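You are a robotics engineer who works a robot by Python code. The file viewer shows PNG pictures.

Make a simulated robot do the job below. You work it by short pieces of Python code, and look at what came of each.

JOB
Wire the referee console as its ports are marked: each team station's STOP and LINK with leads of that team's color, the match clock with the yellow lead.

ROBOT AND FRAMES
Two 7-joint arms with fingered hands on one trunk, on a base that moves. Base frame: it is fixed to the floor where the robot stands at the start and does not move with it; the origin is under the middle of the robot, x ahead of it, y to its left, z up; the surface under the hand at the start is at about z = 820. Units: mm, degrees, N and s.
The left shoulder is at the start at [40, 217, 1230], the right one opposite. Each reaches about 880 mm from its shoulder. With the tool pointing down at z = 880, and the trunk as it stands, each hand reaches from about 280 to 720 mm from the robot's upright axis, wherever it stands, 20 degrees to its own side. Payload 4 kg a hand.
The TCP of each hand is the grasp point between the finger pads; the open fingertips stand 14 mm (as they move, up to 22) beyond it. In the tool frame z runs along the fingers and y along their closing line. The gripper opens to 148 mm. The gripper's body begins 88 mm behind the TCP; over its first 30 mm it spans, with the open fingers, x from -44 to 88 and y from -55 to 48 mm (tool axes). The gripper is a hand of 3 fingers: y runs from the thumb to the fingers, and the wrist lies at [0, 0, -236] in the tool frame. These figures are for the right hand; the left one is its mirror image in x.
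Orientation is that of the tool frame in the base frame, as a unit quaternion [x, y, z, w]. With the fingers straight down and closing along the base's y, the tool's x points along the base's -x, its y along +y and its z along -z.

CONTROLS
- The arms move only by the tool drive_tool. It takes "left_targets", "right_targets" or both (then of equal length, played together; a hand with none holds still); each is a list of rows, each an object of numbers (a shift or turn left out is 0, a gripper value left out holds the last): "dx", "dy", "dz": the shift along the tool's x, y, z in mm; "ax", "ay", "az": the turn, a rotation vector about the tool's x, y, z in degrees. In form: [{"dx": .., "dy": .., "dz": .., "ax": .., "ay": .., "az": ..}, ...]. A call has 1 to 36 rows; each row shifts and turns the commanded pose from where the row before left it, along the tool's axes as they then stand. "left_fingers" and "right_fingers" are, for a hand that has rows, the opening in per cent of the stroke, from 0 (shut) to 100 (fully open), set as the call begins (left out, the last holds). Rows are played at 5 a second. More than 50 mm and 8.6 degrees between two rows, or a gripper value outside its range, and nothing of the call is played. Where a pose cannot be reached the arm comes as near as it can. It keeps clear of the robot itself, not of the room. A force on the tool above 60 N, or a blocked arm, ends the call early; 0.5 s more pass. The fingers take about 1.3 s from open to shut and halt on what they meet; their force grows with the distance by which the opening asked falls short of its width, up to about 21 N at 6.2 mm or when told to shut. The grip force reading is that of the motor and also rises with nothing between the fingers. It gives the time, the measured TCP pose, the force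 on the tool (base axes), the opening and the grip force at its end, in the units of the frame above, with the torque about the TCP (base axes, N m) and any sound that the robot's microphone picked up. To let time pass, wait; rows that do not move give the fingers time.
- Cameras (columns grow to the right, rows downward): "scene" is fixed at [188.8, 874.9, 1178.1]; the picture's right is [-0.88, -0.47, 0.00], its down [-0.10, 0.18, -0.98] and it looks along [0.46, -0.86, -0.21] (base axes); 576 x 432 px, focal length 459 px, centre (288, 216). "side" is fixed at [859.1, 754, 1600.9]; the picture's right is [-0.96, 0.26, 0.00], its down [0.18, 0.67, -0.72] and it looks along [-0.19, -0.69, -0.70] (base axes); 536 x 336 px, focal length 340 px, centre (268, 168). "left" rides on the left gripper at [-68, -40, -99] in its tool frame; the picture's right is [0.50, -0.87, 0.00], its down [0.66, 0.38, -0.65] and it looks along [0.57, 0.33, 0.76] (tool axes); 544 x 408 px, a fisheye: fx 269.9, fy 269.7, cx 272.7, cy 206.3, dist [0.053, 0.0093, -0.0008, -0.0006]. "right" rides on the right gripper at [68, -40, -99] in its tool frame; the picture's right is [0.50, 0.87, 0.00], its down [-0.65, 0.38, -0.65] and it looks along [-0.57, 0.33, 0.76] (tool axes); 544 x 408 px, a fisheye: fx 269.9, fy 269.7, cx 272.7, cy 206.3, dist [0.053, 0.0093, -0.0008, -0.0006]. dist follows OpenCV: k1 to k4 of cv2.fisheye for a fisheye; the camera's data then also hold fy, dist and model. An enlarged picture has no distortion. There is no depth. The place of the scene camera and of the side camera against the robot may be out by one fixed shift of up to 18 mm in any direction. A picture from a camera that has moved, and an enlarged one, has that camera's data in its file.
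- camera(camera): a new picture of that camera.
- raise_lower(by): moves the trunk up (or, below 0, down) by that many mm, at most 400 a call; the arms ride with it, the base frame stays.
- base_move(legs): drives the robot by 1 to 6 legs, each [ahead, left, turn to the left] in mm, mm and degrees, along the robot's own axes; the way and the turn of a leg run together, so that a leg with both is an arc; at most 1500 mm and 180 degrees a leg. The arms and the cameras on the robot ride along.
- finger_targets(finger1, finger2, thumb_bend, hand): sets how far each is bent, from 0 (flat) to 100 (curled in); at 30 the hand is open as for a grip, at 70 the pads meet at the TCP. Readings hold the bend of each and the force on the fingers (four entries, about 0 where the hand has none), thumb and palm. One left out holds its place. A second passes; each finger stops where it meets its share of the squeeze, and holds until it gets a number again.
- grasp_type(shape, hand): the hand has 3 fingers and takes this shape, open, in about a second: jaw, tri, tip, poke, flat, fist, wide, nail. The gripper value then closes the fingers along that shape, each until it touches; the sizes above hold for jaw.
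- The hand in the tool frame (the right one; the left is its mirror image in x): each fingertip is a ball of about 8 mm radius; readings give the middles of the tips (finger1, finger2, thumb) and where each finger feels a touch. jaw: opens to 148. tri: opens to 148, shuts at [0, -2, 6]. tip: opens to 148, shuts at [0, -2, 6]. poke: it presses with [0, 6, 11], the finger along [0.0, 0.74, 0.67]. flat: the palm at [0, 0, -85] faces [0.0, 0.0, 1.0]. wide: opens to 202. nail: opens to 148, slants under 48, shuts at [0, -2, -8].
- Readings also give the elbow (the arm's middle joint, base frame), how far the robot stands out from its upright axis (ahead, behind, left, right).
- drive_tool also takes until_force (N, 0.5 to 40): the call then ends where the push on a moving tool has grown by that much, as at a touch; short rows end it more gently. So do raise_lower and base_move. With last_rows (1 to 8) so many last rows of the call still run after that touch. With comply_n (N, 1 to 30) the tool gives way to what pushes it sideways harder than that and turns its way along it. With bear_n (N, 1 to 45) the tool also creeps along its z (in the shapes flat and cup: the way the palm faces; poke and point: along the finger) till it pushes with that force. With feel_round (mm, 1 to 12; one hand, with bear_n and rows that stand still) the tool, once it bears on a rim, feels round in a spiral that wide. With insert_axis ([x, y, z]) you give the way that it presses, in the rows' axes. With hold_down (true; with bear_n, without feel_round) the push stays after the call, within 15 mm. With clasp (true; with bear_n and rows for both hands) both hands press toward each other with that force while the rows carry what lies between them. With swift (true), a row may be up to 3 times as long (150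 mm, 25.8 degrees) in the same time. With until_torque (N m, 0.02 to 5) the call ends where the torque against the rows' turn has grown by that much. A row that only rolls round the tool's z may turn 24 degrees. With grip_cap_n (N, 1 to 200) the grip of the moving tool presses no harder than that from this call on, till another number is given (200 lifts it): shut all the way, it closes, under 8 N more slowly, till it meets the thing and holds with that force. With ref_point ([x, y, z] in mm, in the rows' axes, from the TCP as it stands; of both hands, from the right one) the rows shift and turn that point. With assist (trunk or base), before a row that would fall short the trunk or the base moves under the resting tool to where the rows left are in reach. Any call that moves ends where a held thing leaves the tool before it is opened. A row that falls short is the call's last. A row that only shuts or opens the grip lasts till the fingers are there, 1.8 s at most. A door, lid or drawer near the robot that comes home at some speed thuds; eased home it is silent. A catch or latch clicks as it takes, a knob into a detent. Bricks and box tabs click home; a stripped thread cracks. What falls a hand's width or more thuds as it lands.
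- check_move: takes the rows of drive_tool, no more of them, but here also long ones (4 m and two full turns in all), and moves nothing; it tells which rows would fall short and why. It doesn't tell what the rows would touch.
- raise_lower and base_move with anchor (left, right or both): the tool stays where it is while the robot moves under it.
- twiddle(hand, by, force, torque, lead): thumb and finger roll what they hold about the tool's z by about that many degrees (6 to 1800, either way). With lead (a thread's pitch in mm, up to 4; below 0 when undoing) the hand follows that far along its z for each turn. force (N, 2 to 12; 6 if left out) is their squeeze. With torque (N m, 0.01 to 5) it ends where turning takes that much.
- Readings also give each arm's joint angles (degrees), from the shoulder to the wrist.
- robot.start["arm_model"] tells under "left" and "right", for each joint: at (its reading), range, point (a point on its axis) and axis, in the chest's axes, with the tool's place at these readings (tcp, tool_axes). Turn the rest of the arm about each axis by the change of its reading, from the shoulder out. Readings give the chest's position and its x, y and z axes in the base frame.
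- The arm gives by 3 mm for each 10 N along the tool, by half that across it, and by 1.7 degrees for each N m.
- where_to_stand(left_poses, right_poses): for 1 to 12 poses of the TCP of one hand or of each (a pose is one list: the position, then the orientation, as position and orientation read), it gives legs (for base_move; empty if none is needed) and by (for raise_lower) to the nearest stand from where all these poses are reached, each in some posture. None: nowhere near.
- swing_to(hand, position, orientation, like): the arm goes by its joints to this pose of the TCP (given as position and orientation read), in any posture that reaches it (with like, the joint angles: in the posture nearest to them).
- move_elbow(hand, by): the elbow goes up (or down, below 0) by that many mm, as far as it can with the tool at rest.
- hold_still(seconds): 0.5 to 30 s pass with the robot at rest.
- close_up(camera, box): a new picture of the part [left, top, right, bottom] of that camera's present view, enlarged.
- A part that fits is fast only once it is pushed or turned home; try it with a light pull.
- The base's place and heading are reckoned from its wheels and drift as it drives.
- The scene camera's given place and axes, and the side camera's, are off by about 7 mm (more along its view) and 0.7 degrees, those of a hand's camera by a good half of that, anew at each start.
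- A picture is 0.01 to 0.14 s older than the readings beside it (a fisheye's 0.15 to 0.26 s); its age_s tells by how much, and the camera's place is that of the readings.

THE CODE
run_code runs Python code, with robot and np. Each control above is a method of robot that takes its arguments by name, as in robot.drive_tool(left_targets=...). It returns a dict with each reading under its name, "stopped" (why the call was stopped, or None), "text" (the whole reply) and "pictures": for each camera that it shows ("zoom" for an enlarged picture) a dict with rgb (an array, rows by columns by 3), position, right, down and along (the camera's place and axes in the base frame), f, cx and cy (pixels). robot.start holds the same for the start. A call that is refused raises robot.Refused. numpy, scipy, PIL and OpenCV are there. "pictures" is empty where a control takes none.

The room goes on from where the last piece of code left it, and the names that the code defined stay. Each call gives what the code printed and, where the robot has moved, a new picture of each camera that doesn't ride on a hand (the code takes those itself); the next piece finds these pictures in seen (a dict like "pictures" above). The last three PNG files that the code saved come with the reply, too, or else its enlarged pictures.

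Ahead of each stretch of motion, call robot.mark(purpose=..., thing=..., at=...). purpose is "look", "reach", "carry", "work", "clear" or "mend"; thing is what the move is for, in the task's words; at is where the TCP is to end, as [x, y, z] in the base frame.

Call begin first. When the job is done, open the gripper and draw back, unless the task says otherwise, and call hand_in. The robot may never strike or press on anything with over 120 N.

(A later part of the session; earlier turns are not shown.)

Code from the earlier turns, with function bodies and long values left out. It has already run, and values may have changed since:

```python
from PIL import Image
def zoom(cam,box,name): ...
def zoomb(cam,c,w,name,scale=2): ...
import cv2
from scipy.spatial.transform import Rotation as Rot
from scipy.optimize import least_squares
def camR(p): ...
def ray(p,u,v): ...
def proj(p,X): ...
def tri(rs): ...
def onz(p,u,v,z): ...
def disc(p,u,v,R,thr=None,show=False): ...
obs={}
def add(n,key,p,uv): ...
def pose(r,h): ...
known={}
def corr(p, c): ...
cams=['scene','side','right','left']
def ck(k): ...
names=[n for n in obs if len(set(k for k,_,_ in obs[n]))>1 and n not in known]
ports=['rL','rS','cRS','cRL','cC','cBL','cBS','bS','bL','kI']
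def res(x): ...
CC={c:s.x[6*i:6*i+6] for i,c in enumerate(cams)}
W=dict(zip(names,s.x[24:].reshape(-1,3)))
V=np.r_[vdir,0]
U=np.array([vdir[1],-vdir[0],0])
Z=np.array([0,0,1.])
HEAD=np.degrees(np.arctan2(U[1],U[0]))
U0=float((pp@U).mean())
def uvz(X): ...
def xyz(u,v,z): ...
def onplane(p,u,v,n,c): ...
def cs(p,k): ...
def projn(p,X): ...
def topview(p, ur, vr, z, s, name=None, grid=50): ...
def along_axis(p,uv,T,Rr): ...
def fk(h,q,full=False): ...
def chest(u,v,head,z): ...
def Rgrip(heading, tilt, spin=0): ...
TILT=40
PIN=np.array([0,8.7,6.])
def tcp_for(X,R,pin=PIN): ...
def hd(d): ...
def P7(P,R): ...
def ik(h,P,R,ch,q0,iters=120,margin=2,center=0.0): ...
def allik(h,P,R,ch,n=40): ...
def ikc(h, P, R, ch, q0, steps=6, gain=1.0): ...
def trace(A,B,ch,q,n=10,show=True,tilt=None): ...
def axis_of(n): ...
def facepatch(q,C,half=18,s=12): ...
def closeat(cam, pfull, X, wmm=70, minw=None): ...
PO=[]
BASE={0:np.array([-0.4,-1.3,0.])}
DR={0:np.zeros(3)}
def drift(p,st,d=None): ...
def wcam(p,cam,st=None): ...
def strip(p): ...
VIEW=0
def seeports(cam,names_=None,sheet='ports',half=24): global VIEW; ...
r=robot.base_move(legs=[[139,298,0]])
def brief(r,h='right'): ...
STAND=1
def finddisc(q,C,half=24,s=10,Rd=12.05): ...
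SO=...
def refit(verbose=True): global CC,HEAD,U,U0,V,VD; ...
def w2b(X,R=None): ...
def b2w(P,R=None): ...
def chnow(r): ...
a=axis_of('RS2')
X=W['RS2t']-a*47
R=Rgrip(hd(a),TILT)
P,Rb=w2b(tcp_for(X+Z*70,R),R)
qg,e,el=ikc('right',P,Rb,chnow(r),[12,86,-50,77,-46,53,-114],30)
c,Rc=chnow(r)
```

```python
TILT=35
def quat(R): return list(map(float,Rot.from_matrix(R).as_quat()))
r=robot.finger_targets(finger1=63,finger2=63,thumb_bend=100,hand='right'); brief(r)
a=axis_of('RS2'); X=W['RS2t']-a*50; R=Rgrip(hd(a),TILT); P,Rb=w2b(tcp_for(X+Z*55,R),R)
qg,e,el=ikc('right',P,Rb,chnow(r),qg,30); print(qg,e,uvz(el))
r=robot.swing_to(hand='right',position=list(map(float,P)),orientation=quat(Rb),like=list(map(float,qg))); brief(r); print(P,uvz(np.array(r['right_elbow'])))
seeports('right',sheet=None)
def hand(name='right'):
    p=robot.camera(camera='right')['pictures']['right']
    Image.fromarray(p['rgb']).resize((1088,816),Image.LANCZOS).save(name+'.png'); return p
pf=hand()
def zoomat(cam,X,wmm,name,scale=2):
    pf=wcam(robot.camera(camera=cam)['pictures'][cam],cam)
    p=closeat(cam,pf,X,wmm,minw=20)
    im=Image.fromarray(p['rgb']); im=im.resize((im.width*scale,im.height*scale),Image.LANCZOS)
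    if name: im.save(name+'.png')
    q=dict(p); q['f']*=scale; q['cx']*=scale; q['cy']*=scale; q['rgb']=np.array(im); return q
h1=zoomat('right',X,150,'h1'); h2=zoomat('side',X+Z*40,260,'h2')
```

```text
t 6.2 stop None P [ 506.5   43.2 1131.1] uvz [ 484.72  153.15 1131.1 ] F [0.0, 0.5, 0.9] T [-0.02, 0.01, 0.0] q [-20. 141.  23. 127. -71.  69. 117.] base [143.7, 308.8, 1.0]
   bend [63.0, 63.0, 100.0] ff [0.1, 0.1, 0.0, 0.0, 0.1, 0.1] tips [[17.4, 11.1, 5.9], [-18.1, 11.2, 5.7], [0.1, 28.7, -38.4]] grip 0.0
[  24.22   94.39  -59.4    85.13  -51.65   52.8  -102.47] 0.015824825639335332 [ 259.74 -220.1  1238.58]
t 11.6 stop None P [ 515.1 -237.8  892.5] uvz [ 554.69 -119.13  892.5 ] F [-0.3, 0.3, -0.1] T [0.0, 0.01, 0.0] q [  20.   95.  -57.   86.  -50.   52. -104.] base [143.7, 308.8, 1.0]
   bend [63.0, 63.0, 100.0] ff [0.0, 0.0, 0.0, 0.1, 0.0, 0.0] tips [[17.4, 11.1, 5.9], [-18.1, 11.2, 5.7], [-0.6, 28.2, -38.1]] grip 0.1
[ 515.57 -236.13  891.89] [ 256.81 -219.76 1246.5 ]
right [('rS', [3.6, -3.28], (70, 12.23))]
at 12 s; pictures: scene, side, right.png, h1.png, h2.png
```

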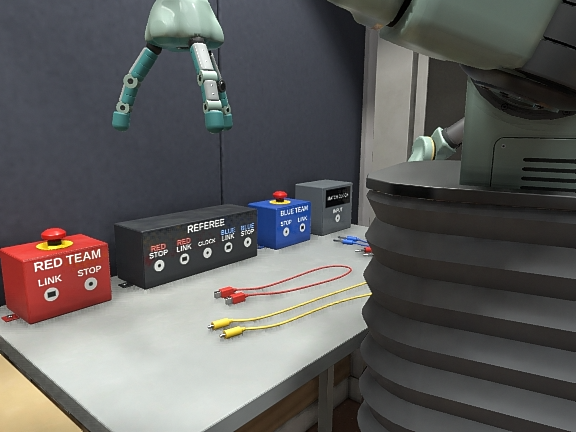

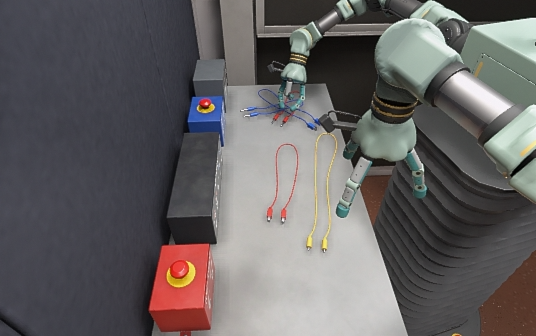

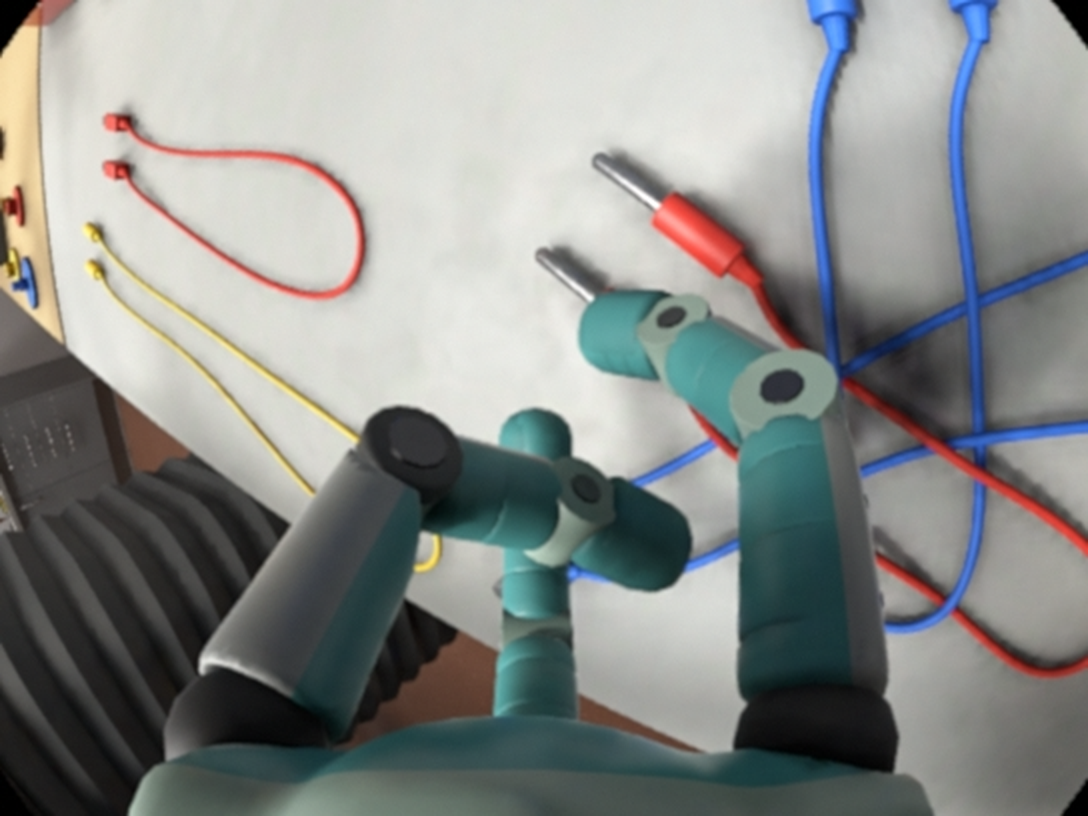

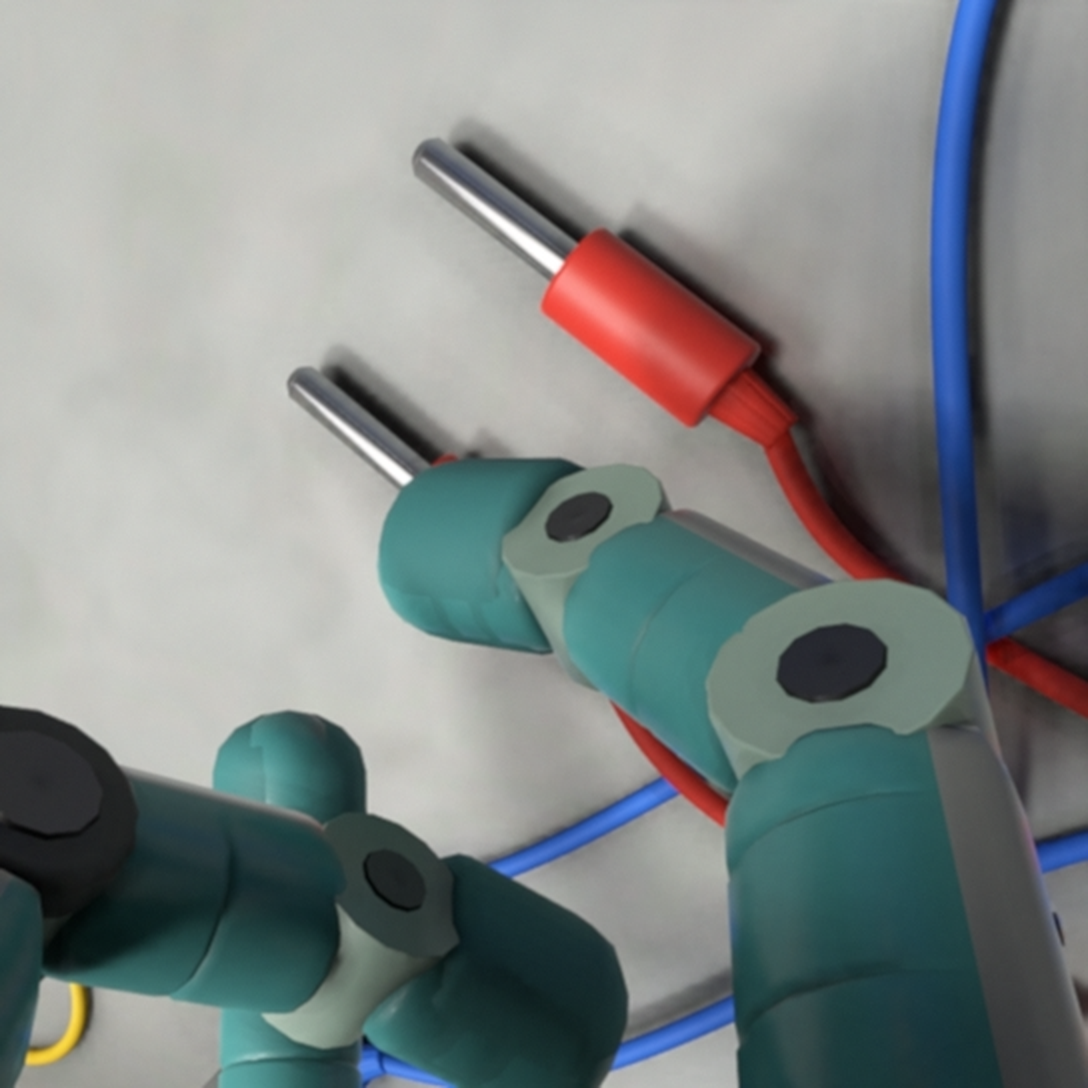

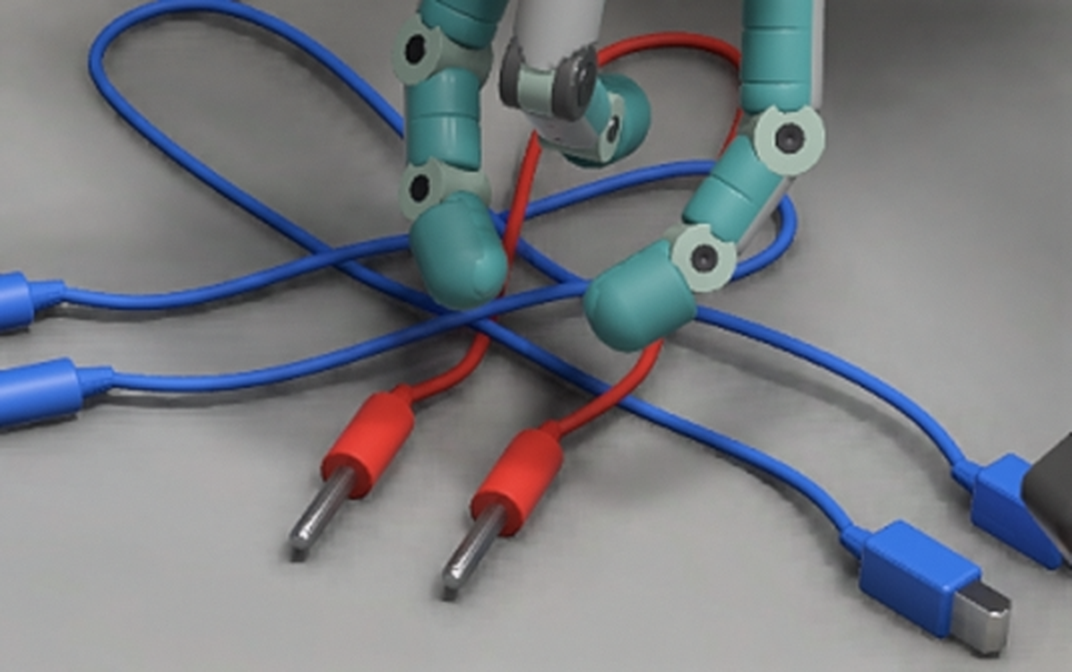

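```python
PO.pop()
def sight(cam,p,items,sig=0.3):
    for n,uv in items.items():
        print(n,'pred',proj(wcam(p,cam),W[n]),'seen',uv)
        SO.append((cam,STAND,strip(p),n,np.array(uv,float),VIEW,sig))
pfull=dict(pf)
for k in('f','fy','cx','cy'): pfull[k]=pf[k]*2
sight('right',h1,{'RS1t':(420,150),'RS2t':(293,376),'RS1r':(781,432)})
sight('right',pfull,{'BS2r':(837,46),'BS1r':(976,38)},0.6)
sight('side',h2,{'RS1t':(296,546),'RS2t':(449,585),'RS1r':(407,391),'RS2r':(554,429)},0.5)
refit()
P,Rb=pose(r,'right'); Pw,Rw=b2w(P,Rb)
for t in r['right_fingertips']: print(proj(wcam(h2,'side'),Pw+Rw@t),proj(wcam(h1,'right'),Pw+Rw@t))
for n in ['RS1t','RS2t','RS1r','RS2r']: print(n,W[n])
```

```text
RS1t pred [398.86 158.43] seen (420, 150)
RS2t pred [271.85 383.6 ] seen (293, 376)
RS1r pred [749.27 451.42] seen (781, 432)
BS2r pred [833.88  53.02] seen (837, 46)
BS1r pred [976.65  43.65] seen (976, 38)
RS1t pred [296.28 546.63] seen (296, 546)
RS2t pred [448.97 585.87] seen (449, 585)
RS1r pred [406.72 394.72] seen (407, 391)
RS2r pred [555.66 430.3 ] seen (554, 429)
rms 0.44 right [ 1.81  1.25 -1.7   0.24  0.5   0.36] scene [ 7.53 12.41  1.07 -0.13  0.04 -0.71] side [ 1.46  3.57  1.71  0.1  -0.01 -0.11]
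drift [-2.73 -8.7  -0.06] U0 784.11 head -12.55 portz 862.88 last view [-0.03  0.09 -0.06  0.01 -0.01  0.03]
[479.63 259.03] [453.03 584.89]
[618.18 293.75] [296.62 786.18]
[616.45  99.75] [ 541.81 1052.  ]
RS1t [ 573.55 -236.25  825.55]
RS2t [ 542.67 -211.56  825.85]
RS1r [ 531.02 -288.38  826.88]
RS2r [ 500.19 -262.68  827.69]
at 12 s; pictures: none, as the robot has not moved
```

```python
cam0=dict(pfull); 
Rc_=Rb.T@camR(pf); pc_=Rb.T@(pf['position']-P); print(pc_,Rc_.T)
cam0['position']=pc_; cam0['right'],cam0['down'],cam0['along']=Rc_.T
data=[('t',(-0.2,-82.3,5.6),(194,257),(165,379)),('f',(71.1,40.9,5.8),(871,251),(901,375)),
      ('f',(23,13,5.5),(694,307),(805,380)),('t',(0.4,19.2,-22.5),(541,418),(388,437)),
      ('f',(17.4,11.1,5.9),(670,317),(782,385)),('t',(-0.6,28.2,-38.1),(587,488),(417,444))]
ER={'t':np.array([0,-1.,0]),'f':np.array([.866,.5,0])}; EN={'t':np.array([1.,0,0]),'f':np.array([.5,-.866,0])}
def resf(x,show=False):
    c=corr(cam0,x[:6]); L1,L2,L3,br,bz,w1,w2,w3=x[6:14]; out=[]
    for k,tip,dd,kk in data:
        D=onplane(c,*dd,EN[k],w1); K=onplane(c,*kk,EN[k],w2 if k=='f' else w3)
        d=np.array([D@ER[k],D[2]]); kn=np.array([K@ER[k],K[2]]); t=np.array([np.dot(tip,ER[k]),tip[2]])
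        out+=[(np.linalg.norm(kn-[br,bz])-L1)/.3,(np.linalg.norm(d-kn)-L2)/.3,(np.linalg.norm(d-t)-L3)/.5]
        if show: print(k,t,d,kn)
    for uv in [(539,560),(539,700)]:
        o,d=ray(c,*uv); X=o+d*(165 if uv[1]<600 else 140); out.append((X@np.array([.5,.866,0]))/.4)
    out+=list(x[:6]/[3,3,3,.35,.35,.35])+[(L1-50)/3,(L2-35)/3,(L3-22)/3,(br-35)/3,(bz+92)/3,(w1-10)/1.5,(w2-11)/1.5,(w3-w2)/1.]
    return np.array(out)
s=least_squares(resf,np.r_[np.zeros(6),50,35,22,35,-92,10,11,11]); print(s.x,np.round(resf(s.x,True),1))
print(np.sqrt(np.diag(np.linalg.inv(s.jac.T@s.jac))))
HE=(s.x[:6],np.linalg.cholesky(np.linalg.inv(np.linalg.inv(s.jac.T@s.jac)[:6,:6])).T)
```

```text
[ 68.62 -40.42 -97.  ] [[ 0.5   0.87  0.  ]
 [-0.66  0.38 -0.65]
 [-0.57  0.33  0.76]]
t [82.3  5.6] [ 76.92 -16.33] [ 64.71 -47.09]
f [82.02  5.8 ] [ 76.45 -16.89] [ 65.17 -48.2 ]
f [26.42  5.5 ] [42.31 -9.88] [ 53.14 -41.72]
t [-19.2 -22.5] [  3.79 -20.07] [ 31.13 -40.92]
f [20.62  5.9 ] [37.24 -9.56] [ 49.82 -40.8 ]
t [-28.2 -38.1] [ -5.99 -34.03] [ 26.46 -40.05]
[  4.12   0.43  -2.53  -0.16  -0.32   0.35  51.09  33.52  22.74  37.47 -90.63  10.28  11.91  11.56] [ 0.9 -1.4 -0.3 -1.4 -0.8  1.2  0.9  0.4 -1.3 -3.3  2.9  0.8  0.8  0.6 -0.1  2.2 -1.7 -0.3  0.4  1.6  1.4  0.1 -0.8 -0.4 -0.9  1.   0.4 -0.5  0.2  0.8  0.5
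  0.2  0.6 -0.3]
[0.6  0.78 1.61 0.34 0.27 0.11 1.98 0.76 0.68 1.01 1.96 1.04 1.05 1.07]
at 12 s; pictures: none, as the robot has not moved
```

```python
for i in range(3):
    rr=robot.camera(camera='right'); p=rr['pictures']['right']
    print(rr['text'][:400].replace('\n',' | ') if i==0 else '', p['position'], [k for k in rr.keys()][:8])
print(pf['position'],h1['position'],r['right_position'])
```

```text
taken [ 553.4 -299.1  995.1] ['stopped', 'text', 'taken', 'pictures']
 [ 553.4 -299.1  995.1] ['stopped', 'text', 'taken', 'pictures']
 [ 553.4 -299.1  995.1] ['stopped', 'text', 'taken', 'pictures']
[ 553.4 -299.1  995.1] [ 553.4 -299.1  995.1] [515.1, -237.8, 892.5]
at 12 s; pictures: none, as the robot has not moved
```

```python
r2=robot.hold_still(seconds=0.5); brief(r2)
p=robot.camera(camera='right')['pictures']['right']; P,Rb=pose(r2,'right'); print(p['position'],Rb.T@(p['position']-P)); print(np.round(Rb.T@camR(p),4).T.tolist())
for o in PO:
    if o[0]=='right' and o[3]=='rL': print(o[1],o[2]['position'],np.round(camR(o[2]).T,4).tolist())
```

```text
t 12.1 stop None P [ 515.5 -235.5  890.3] uvz [ 554.36 -117.82  890.3 ] F [-0.1, 0.0, -0.1] T [0.02, -0.01, 0.0] q [  20.   95.  -56.   86.  -50.   52. -104.] base [143.7, 308.8, 1.0]
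   bend [63.0, 63.0, 100.0] ff [0.0, 0.0, 0.0, 0.1, 0.1, 0.1] tips [[17.4, 11.1, 5.9], [-18.1, 11.2, 5.7], [0.2, 29.3, -38.5]] grip 0.0
[ 553.1 -298.6  995.8] [  69.26  -40.38 -100.49]
[[0.4988, 0.8667, 0.002], [-0.6553, 0.3786, -0.6536], [-0.5672, 0.3248, 0.7568]]
0 [ 292.4 -313.  1231.2] [[-0.5004, 0.8658, 0.0023], [0.6556, 0.3772, 0.6541], [0.5655, 0.3288, -0.7564]]
1 [ 438.3    1.4 1229.7] [[-0.5148, 0.8574, 0.0038], [0.6496, 0.3872, 0.6543], [0.5595, 0.3392, -0.7561]]
at 12 s; pictures: scene, side
```

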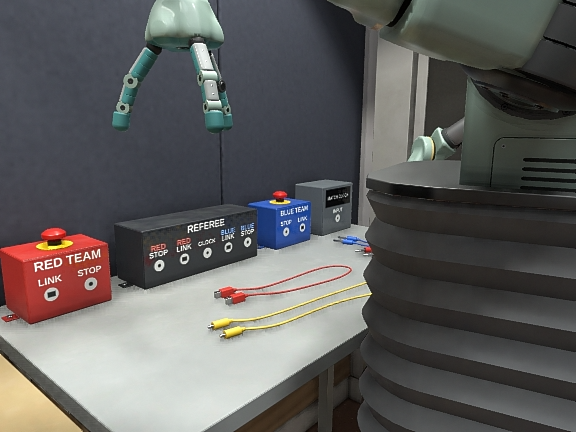

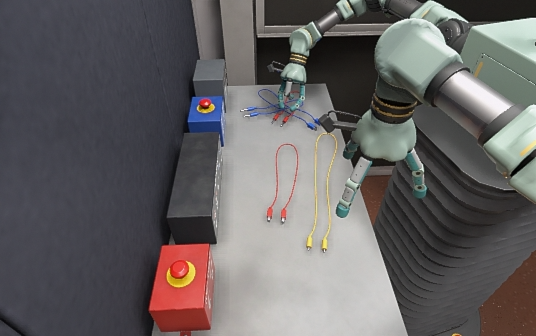

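```python
MP=np.array([68.4,-39.5,-99.]); s_,c_=0.654,np.sqrt(1-0.654**2)
MR=np.array([[.5,.8660254,0],[-.8660254*c_,.5*c_,-s_],[-.8660254*s_,.5*s_,c_]]).T
cam0['position']=MP; cam0['right'],cam0['down'],cam0['along']=MR.T
s=least_squares(resf,np.r_[np.zeros(6),50,35,22,35,-92,10,11,11]); print(s.x)
HE=(s.x[:6].copy(),np.linalg.cholesky(np.linalg.inv(np.linalg.inv(s.jac.T@s.jac)[:6,:6])).T)
def refit(verbose=True):
    global CC,U,V,U0,HEAD,VD
    O=SO+[o+(0.12,) for o in PO]
    nm=sorted(set(o[3] for o in O if o[3] not in known)); sts=[s_ for s_ in DR if s_>0]
    vs=sorted(set(o[5] for o in O if o[0] in('left','right')))
    x0=np.r_[np.concatenate([CC[c] for c in cams]),np.array([DR[s_] for s_ in sts]).ravel(),np.array([W[n] for n in nm]).ravel(),np.concatenate([VD.get(v,np.zeros(6)) for v in vs])]
    i1=24; i2=i1+3*len(sts); i3=i2+3*len(nm)
    pos=np.array([o[2]['position'] for o in O],float); Rr=np.array([camR(o[2]) for o in O]); sig=np.array([o[6] for o in O])
    dirs=np.array([camR(o[2]).T@ray(o[2],*o[4])[1] for o in O]); ci=np.array([cams.index(o[0]) for o in O])
    hand=np.array([o[0] in('left','right') for o in O]); si=np.array([sts.index(o[1])+1 if(h_ and o[1]>0) else 0 for o,h_ in zip(O,hand)])
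    vi=np.array([vs.index(o[5])+1 if h_ else 0 for o,h_ in zip(O,hand)])
    b=np.array([np.r_[BASE[o[1]][:2],0] for o in O]); ni=np.array([nm.index(o[3]) if o[3] in nm else len(nm)+list(known).index(o[3]) for o in O]); KX=np.array(list(known.values()))
    pi_=[nm.index(n) for n in ports]
    def res(x):
        C=x[:24].reshape(4,6)[ci]+np.vstack([np.zeros(6),x[i3:].reshape(-1,6)])[vi]; D=np.vstack([np.zeros(3),x[i1:i2].reshape(-1,3)])[si]; X=np.vstack([x[i2:i3].reshape(-1,3),KX])
        p=pos+np.einsum('nij,nj->ni',Rr,C[:,:3]); d=np.einsum('nij,nj->ni',Rr,Rot.from_rotvec(np.radians(C[:,3:])).apply(dirs))
        Rz=Rot.from_rotvec(np.radians(D[:,2:3])*Z); p=Rz.apply(p-b)+b+D*[1,1,0]; d=Rz.apply(d)
        e=np.cross(X[ni]-p,d)/sig[:,None]
        Cc=x[:24].reshape(4,6)/np.array([[12]*3+[.6]*3]*2+[[3]*3+[.35]*3]*2); Cc[2]=HE[1]@(x[12:18]-HE[0])
        Pp=X[pi_]; dv=Pp[0]-Pp[-1]; nn=np.array([dv[1],-dv[0],0])/np.hypot(*dv[:2])
        return np.r_[e.ravel(),Cc.ravel(),(x[i1:i2].reshape(-1,3)/[25,25,2]).ravel(),(x[i3:].reshape(-1,6)/[.7,.7,.7,.1,.1,.1]).ravel(),(Pp[:,2]-Pp[:,2].mean())/.05,(Pp@nn-(Pp@nn).mean())/.05]
    s=least_squares(res,x0,loss='soft_l1',f_scale=2,max_nfev=30); x=s.x
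    CC={c:x[6*i:6*i+6] for i,c in enumerate(cams)}
    for i,s_ in enumerate(sts): DR[s_]=x[i1+3*i:i1+3*i+3]
    for i,n in enumerate(nm): W[n]=x[i2+3*i:i2+3*i+3]
    pp=np.array([W[n] for n in ports]); dv=pp[0]-pp[-1]; dv[2]=0; V=dv/np.linalg.norm(dv); U=np.array([V[1],-V[0],0]); HEAD=hd(U); U0=float((pp@U).mean())
    VD={v:x[i3+6*i:i3+6*i+6] for i,v in enumerate(vs)}
    if verbose:
        print('rms',np.sqrt(np.mean(s.fun**2)).round(2),'right',CC['right'],'scene',CC['scene'],'side',CC['side']); print('drift',DR[STAND],'U0',round(U0,2),'head',round(HEAD,2),'portz',pp[:,2].mean().round(2),'last view',VD[vs[-1]])
refit(); print(VD)
for n in ['RS1t','RS2t','RS1r','RS2r','Y1t','RL1t','BS1t']: print(n,W[n])
```

```text
[  3.35  -1.21  -1.79  -0.12  -0.34   0.37  51.02  33.65  22.71  37.61 -90.66  10.17  11.79  11.44]
rms 0.45 right [ 2.05 -0.18 -1.7   0.12  0.34  0.42] scene [ 5.74 12.56  2.64 -0.1   0.17 -0.65] side [0.07 2.64 2.94 0.1  0.03 0.04]
drift [-2.21 -8.4  -0.2 ] U0 784.18 head -12.69 portz 863.26 last view [ 0.21  0.54 -0.37  0.02 -0.01  0.09]
{-4: array([ 0.16, -0.1 ,  0.03,  0.01,  0.03,  0.02]), -3: array([-0.06, -0.17,  0.32, -0.02,  0.02, -0.03]), 2: array([ 0.41, -0.14, -0.01,  0.02,  0.05,  0.05]), 3: array([ 0.16,  0.56,  0.19, -0.02,  0.04, -0.23]), 4: array([ 0.21,  0.54, -0.37,  0.02, -0.01,  0.09])}
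RS1t [ 573.32 -237.31  825.74]
RS2t [ 542.57 -212.49  826.03]
RS1r [ 530.69 -289.17  827.1 ]
RS2r [ 499.91 -263.55  827.8 ]
Y1t [628.15 313.41 827.41]
RL1t [703.65 196.43 827.59]
BS1t [ 668.67 -351.57  825.97]
at 12 s; pictures: none, as the robot has not moved
```

```python
from scipy.spatial.transform import Slerp
a=axis_of('RS2')
CMD=[np.array([515.57,-236.13,891.89]),None]
CMD[1]=pose(r2,'right')[1]
def measured(r):
    p=robot.camera(camera='right')['pictures']['right']; Rc=camR(p)@MR.T; P,R=pose(r,'right')
    Rm=Rot.from_matrix([Rc,R]).mean().as_matrix(); Pc=p['position']-Rm@MP
    return 0.7*Pc+0.3*P,Rm
CMD[1]=measured(r2)[1]; print(measured(r2)[0])
def mkrows(poses,start=None):
    P,R=CMD if start is None else start; rows=[]
    for P2,R2 in poses:
        d=R.T@(P2-P); a_=np.degrees(Rot.from_matrix(R.T@R2).as_rotvec())
        rows.append(dict(zip(('dx','dy','dz','ax','ay','az'),[round(float(x),3) for x in np.r_[d,a_]]))); P,R=P2,R2
    return rows
def pinch_now():
    Pw,Rw=b2w(*CMD); return Pw+Rw@PIN,Rw
def path(way,step=30,astep=6,ease=True,n=None):
    # way: list of (pinch point, R) in the world; a smooth path from the present pose through them
    from scipy.interpolate import PchipInterpolator
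    X0,R0=pinch_now(); Xs=np.array([X0]+[w[0] for w in way]); Rs=Rot.from_matrix([R0]+[w[1] for w in way])
    seg=[max(np.linalg.norm(Xs[i+1]-Xs[i])/step,np.degrees((Rs[i].inv()*Rs[i+1]).magnitude())/astep,1e-3) for i in range(len(way))]
    T=np.r_[0,np.cumsum(seg)]; n=n or int(np.ceil(T[-1]*(1.25 if ease else 1)-1e-6)); n=max(n,1)
    t=np.arange(1,n+1)/n
    if ease and n>2: t=0.5*t+0.5*(3*t**2-2*t**3)
    t=np.clip(t*T[-1],0,T[-1])
    Xi=PchipInterpolator(T,Xs)(t) if len(way)>1 else Xs[0]+(Xs[1]-Xs[0])*(t/T[-1])[:,None]
    Ri=Slerp(T,Rs)(t).as_matrix()
    return [w2b(x-R@PIN,R) for x,R in zip(Xi,Ri)]
def drive(poses,check=False,quiet=False,**kw):
    global r
    rows=mkrows(poses)
    if check:
        c=robot.check_move(right_targets=rows); print('check:',c['text']); return
    r=robot.drive_tool(right_targets=rows,**kw)
    Pm,Rm=measured(r)
    if r['stopped'] or any(k in kw for k in('bear_n','comply_n')): CMD[:]=[Pm,Rm]
    else: CMD[:]=poses[-1]
    if not quiet: brief(r)
    Pw,Rw=b2w(Pm,Rm); print('   pinch uvz',uvz(Pw+Rw@PIN),'meas-cmd',Pm-poses[-1][0],'rot',np.degrees(Rot.from_matrix(Rm@poses[-1][1].T).as_rotvec()))
    return r
def vcam(p,cam):
    return wcam(p,cam)
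q=wcam(h1,'right'); T1=onz(q,293,376,826.3); print(T1,W['RS2t'],onz(q,420,150,826.3),W['RS1t'])
G=(T1+W['RS2t'])/2-a*50; G[2]=826.5; RG=Rgrip(hd(a),TILT); print(uvz(G))
drive(path([(G+Z*14,RG)],step=16))
h3=zoomat('right',G,110,'h3'); h4=zoomat('side',G,130,'h4')
```

```text
[ 515.93 -235.86  891.55]
[ 542.79 -212.45  826.3 ] [ 542.57 -212.49  826.03] [ 573.38 -237.2   826.3 ] [ 573.32 -237.31  825.74]
[ 553.26 -132.5   826.5 ]
t 13.4 stop None P [ 517.5 -237.8  850.4] uvz [ 557.11 -118.27  850.4 ] F [0.3, 0.0, 0.2] T [-0.02, 0.01, 0.0] q [  19.   90.  -58.   81.  -49.   51. -107.] base [143.7, 308.8, 1.0]
   bend [63.0, 63.0, 100.0] ff [0.1, 0.0, 0.0, 0.1, 0.0, 0.0] tips [[17.4, 11.1, 5.9], [-18.1, 11.2, 5.7], [0.2, 29.3, -38.5]] grip 0.1
   > right joints allow a turn about the tool's z of: [270.0, -60.0]
   pinch uvz [ 553.38 -132.41  840.12] meas-cmd [ 0.16  0.06 -0.38] rot [-0.03  0.07 -0.24]
at 13 s; pictures: scene, side, h3.png, h4.png
```

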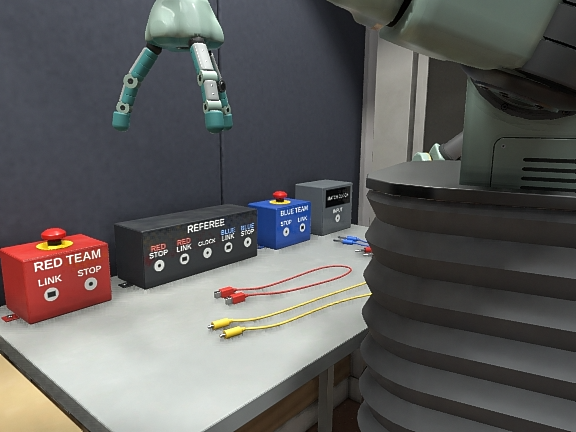

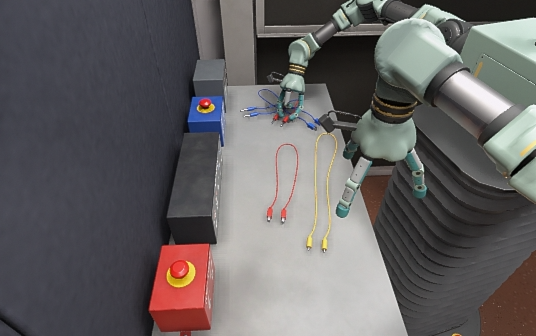

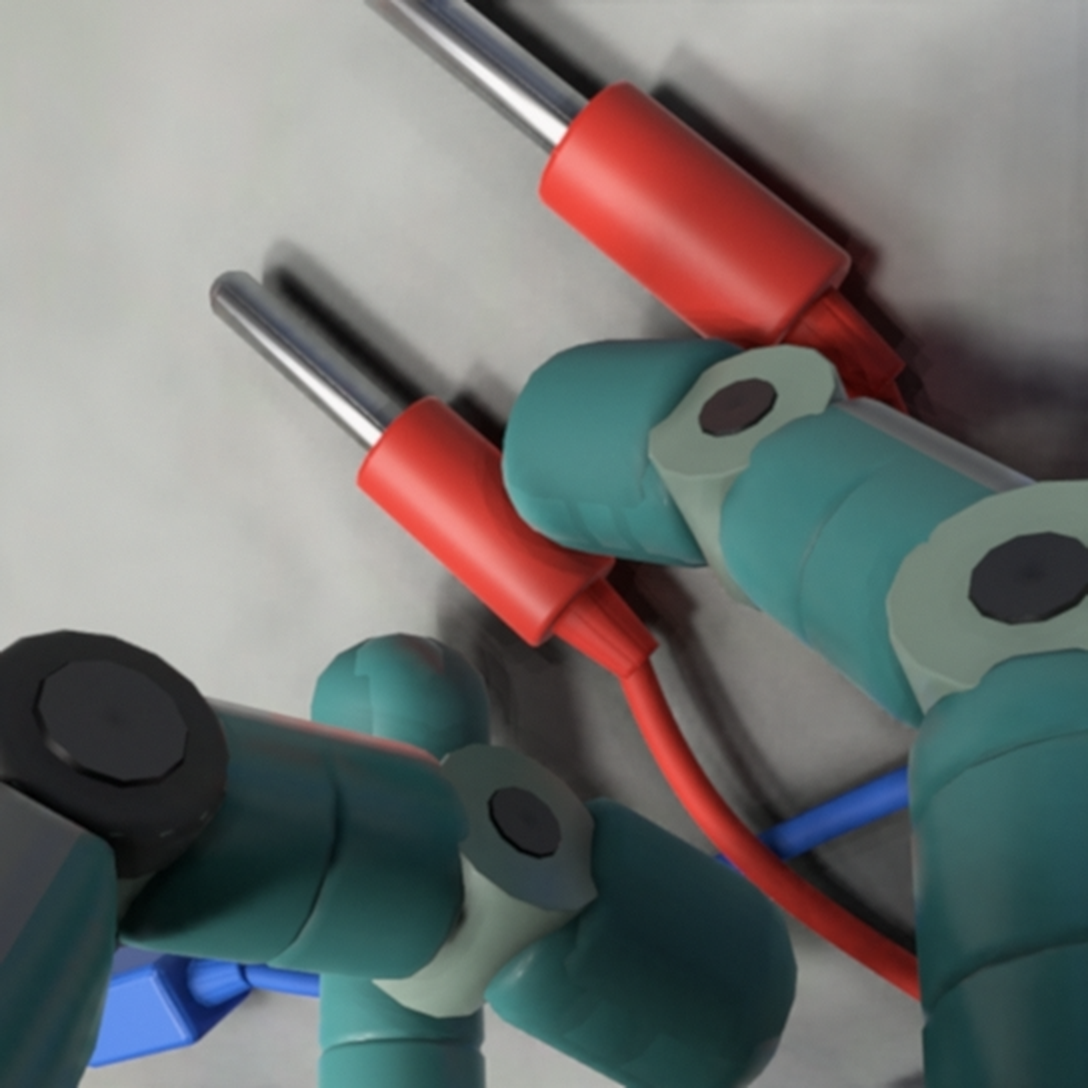

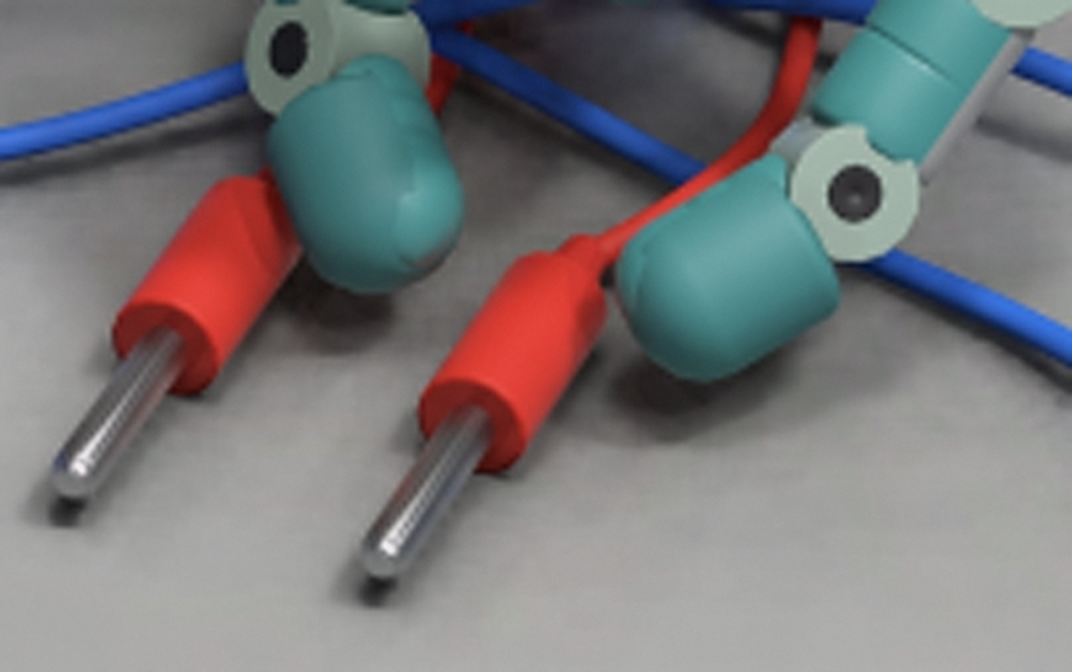

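```python
q=wcam(h3,'right'); T2=onz(q,222,285,826.3); R2=onz(q,640,665,827.3); print(T2,R2,hd(T2-R2),hd(a))
Xp,Rw=pinch_now(); print('lateral',(T2-a*50-Xp)@Rw[:,0],'along',(T2-Xp)@a)
Pw,Rw=b2w(*CMD)
for t in r['right_fingertips'][:2]: print(proj(wcam(h4,'side'),Pw+Rw@t),proj(wcam(h3,'right'),Pw+Rw@t))
```

```text
[ 541.94 -213.34  826.3 ] [ 499.91 -264.47  827.3 ] 50.58598039715605 50.1172147305954
lateral -0.018320680878067732 along 48.85540581450475
[412.42 204.18] [580.17 483.51]
[689.34 275.12] [402.08 718.56]
at 13 s; pictures: none, as the robot has not moved
```

```python
Xp,Rw=pinch_now()
drive(path([(Xp-Z*18,Rw)],step=3,ease=False),until_force=2.5)
h3=zoomat('right',G,110,'h3'); h4=zoomat('side',G,130,'h4')
```

```text
t 15.1 stop stopped in row 6 (right hand): the force on the tool changed by as much as was asked; the commanded pose now lies on the row's line, as far along as the tool got P [ 517.8 -238.9  839.9] uvz [ 557.64 -119.28  839.9 ] F [-0.2, -0.8, 0.2] T [0.0, 0.0, 0.03] q [  18.   89.  -58.   80.  -49.   51. -108.] base [143.8, 308.8, 1.0]
   bend [63.0, 63.0, 100.0] ff [0.2, 0.2, 0.0, 0.1, 0.1, 0.0] tips [[18.9, 10.5, 5.1], [-17.4, 11.0, 4.6], [0.2, 28.6, -37.9]] grip 0.3
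   > right joints allow a turn about the tool's z of: [280.0, -60.0]
   > stopped in row 6 (right hand): the force on the tool changed by as much as was asked; the commanded pose now lies on the row's line, as far along as the tool got
   pinch uvz [ 553.73 -133.13  830.53] meas-cmd [ 0.34 -0.71  8.02] rot [-0.03  0.06 -0.18]
at 15 s; pictures: scene, side, h3.png, h4.png
```

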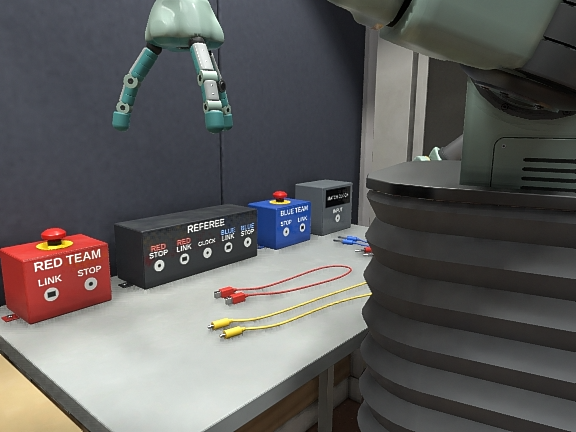

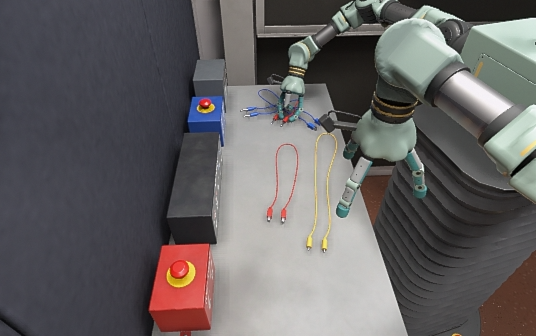

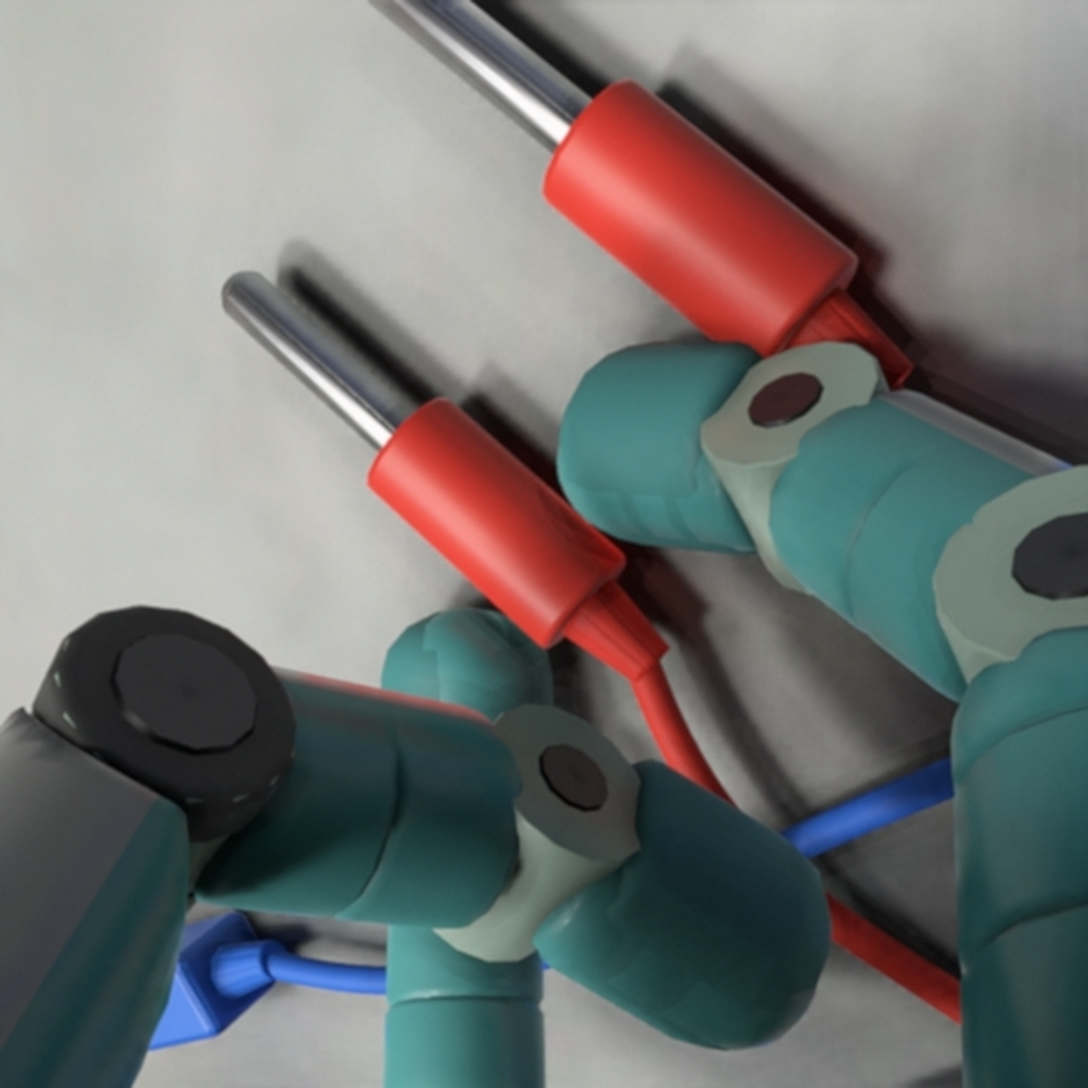

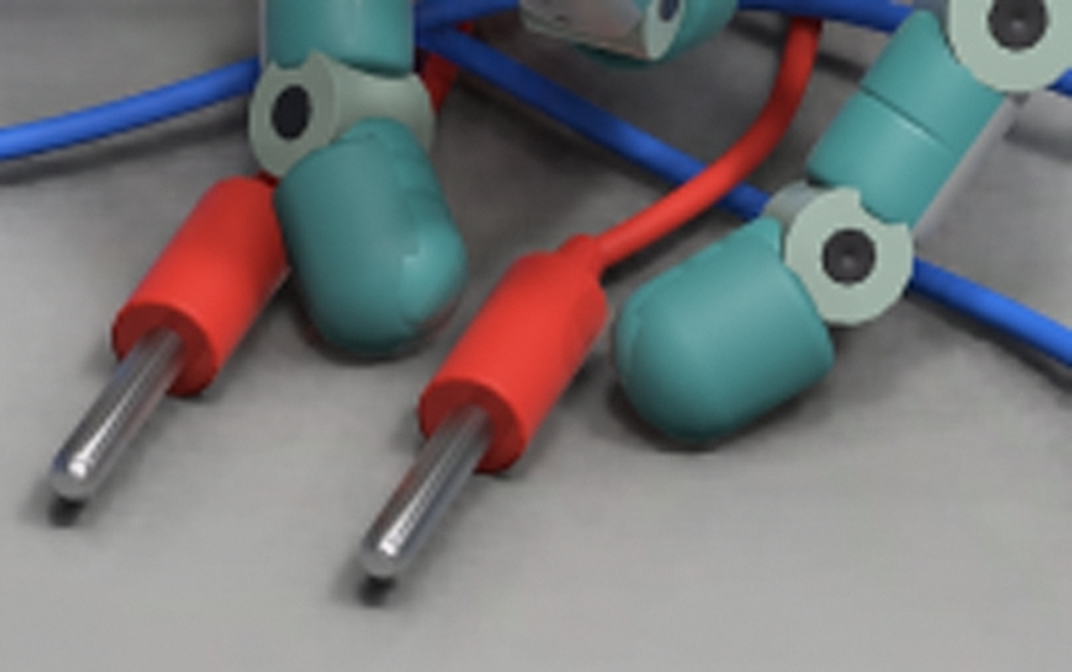

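```python
Xp,Rw=pinch_now()
drive(path([(Xp-Z*1.3,Rw)],step=3,ease=False))
r=robot.finger_targets(finger1=70,finger2=70,hand='right'); brief(r)
h3=zoomat('right',G,110,'h3'); h4=zoomat('side',G,130,'h4')
```

```text
t 16.2 stop stopped in row 1 (right hand): the held thing left the tool; the commanded pose is now the measured one P [ 517.3 -238.9  840. ] uvz [ 557.15 -119.39  840.  ] F [-0.8, -0.5, 2.5] T [-0.01, 0.01, 0.0] q [  18.   89.  -58.   80.  -49.   50. -108.] base [143.8, 308.8, 1.0]
   bend [63.0, 63.0, 100.0] ff [1.5, 1.9, 0.1, 0.0, 0.0, 0.0] tips [[18.0, 10.8, 6.4], [-17.8, 10.0, 6.0], [0.6, 28.4, -38.5]] grip 2.2
   > right_touch: [[15.1, 13.9, 14.4], [-14.1, 13.9, 15.7], -]
   > right joints allow a turn about the tool's z of: [280.0, -60.0]
   > stopped in row 1 (right hand): the held thing left the tool; the commanded pose is now the measured one
   pinch uvz [ 553.32 -133.06  830.42] meas-cmd [-0.4   0.16  1.2 ] rot [-0.04 -0.07 -0.02]
t 17.8 stop None P [ 515. -238.  840.] uvz [ 554.71 -119.02  840.  ] F [-0.7, -0.5, 2.1] T [0.01, 0.0, -0.03] q [  18.   89.  -58.   80.  -49.   50. -108.] base [143.7, 308.8, 1.0]
   bend [65.0, 67.0, 100.0] ff [4.6, 4.2, 0.1, 0.0, 0.0, 0.0] tips [[14.9, 6.3, 8.4], [-11.3, 5.1, 8.6], [0.1, 27.9, -38.5]] grip 4.3
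   > right_touch: [[9.5, 7.2, 10.7], [-5.9, 6.3, 10.1], -]
at 18 s; pictures: scene, side, h3.png, h4.png
```

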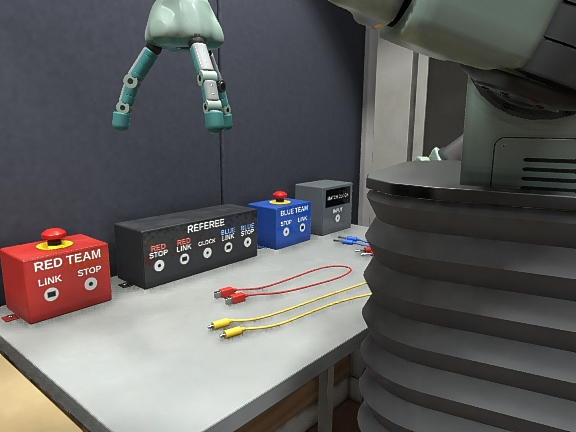

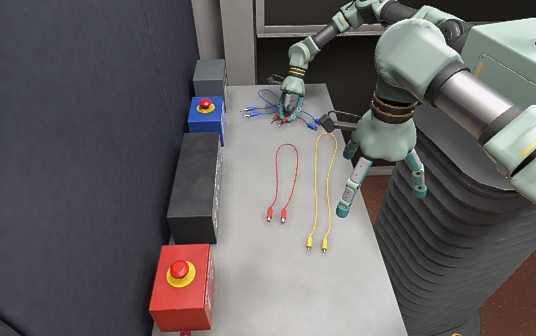

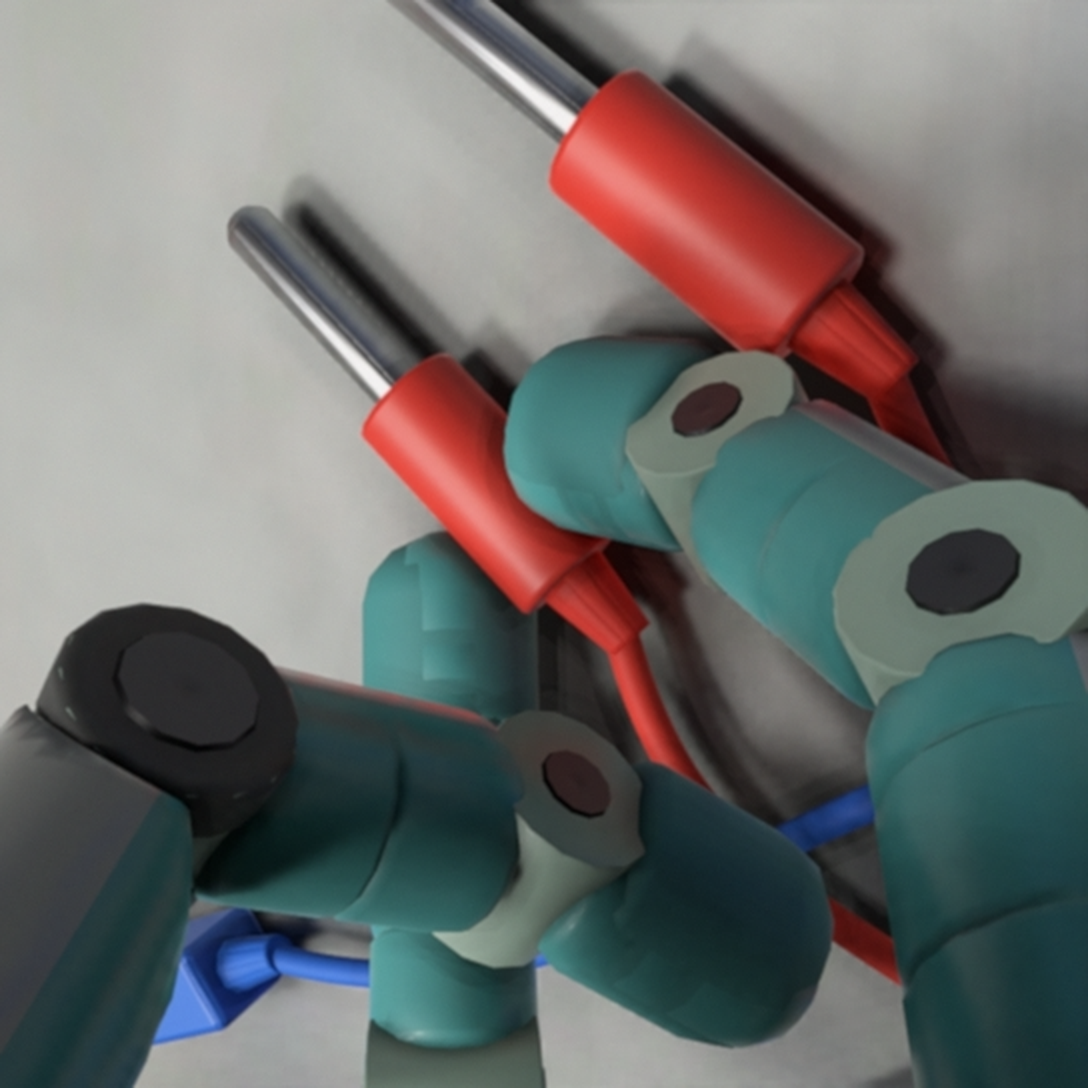

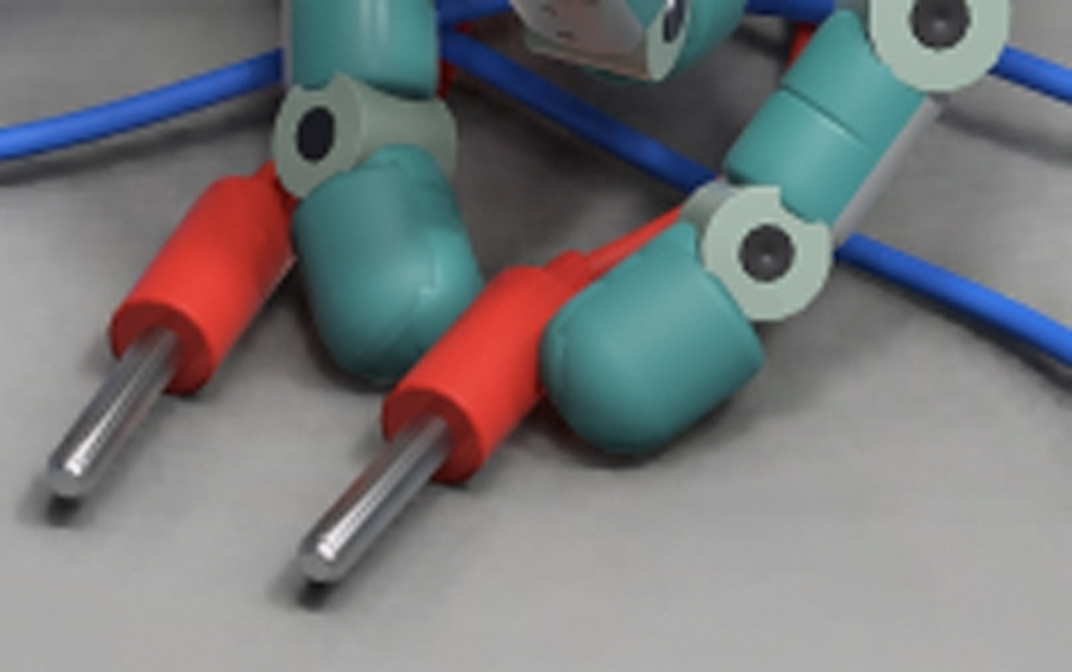

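```python
r=robot.finger_targets(finger1=77,finger2=77,hand='right'); brief(r)
h3=zoomat('right',G,110,'h3'); h4=zoomat('side',G,130,'h4')
```

```text
t 18.9 stop None P [ 516.7 -237.8  839.1] uvz [ 556.33 -118.45  839.1 ] F [-0.7, 0.5, 0.4] T [0.0, 0.02, 0.02] q [  18.   89.  -58.   80.  -49.   50. -108.] base [143.8, 308.8, 1.0]
   bend [67.0, 66.0, 100.0] ff [5.7, 5.3, 0.1, 0.0, 0.0, 0.0] tips [[12.3, 3.8, 6.6], [-11.8, 3.2, 8.8], [-0.2, 28.4, -39.2]] grip 5.3
   > right_touch: [[7.0, 3.8, 7.5], [-7.1, 5.2, 10.7], -]
at 19 s; pictures: scene, side, h3.png, h4.png
```

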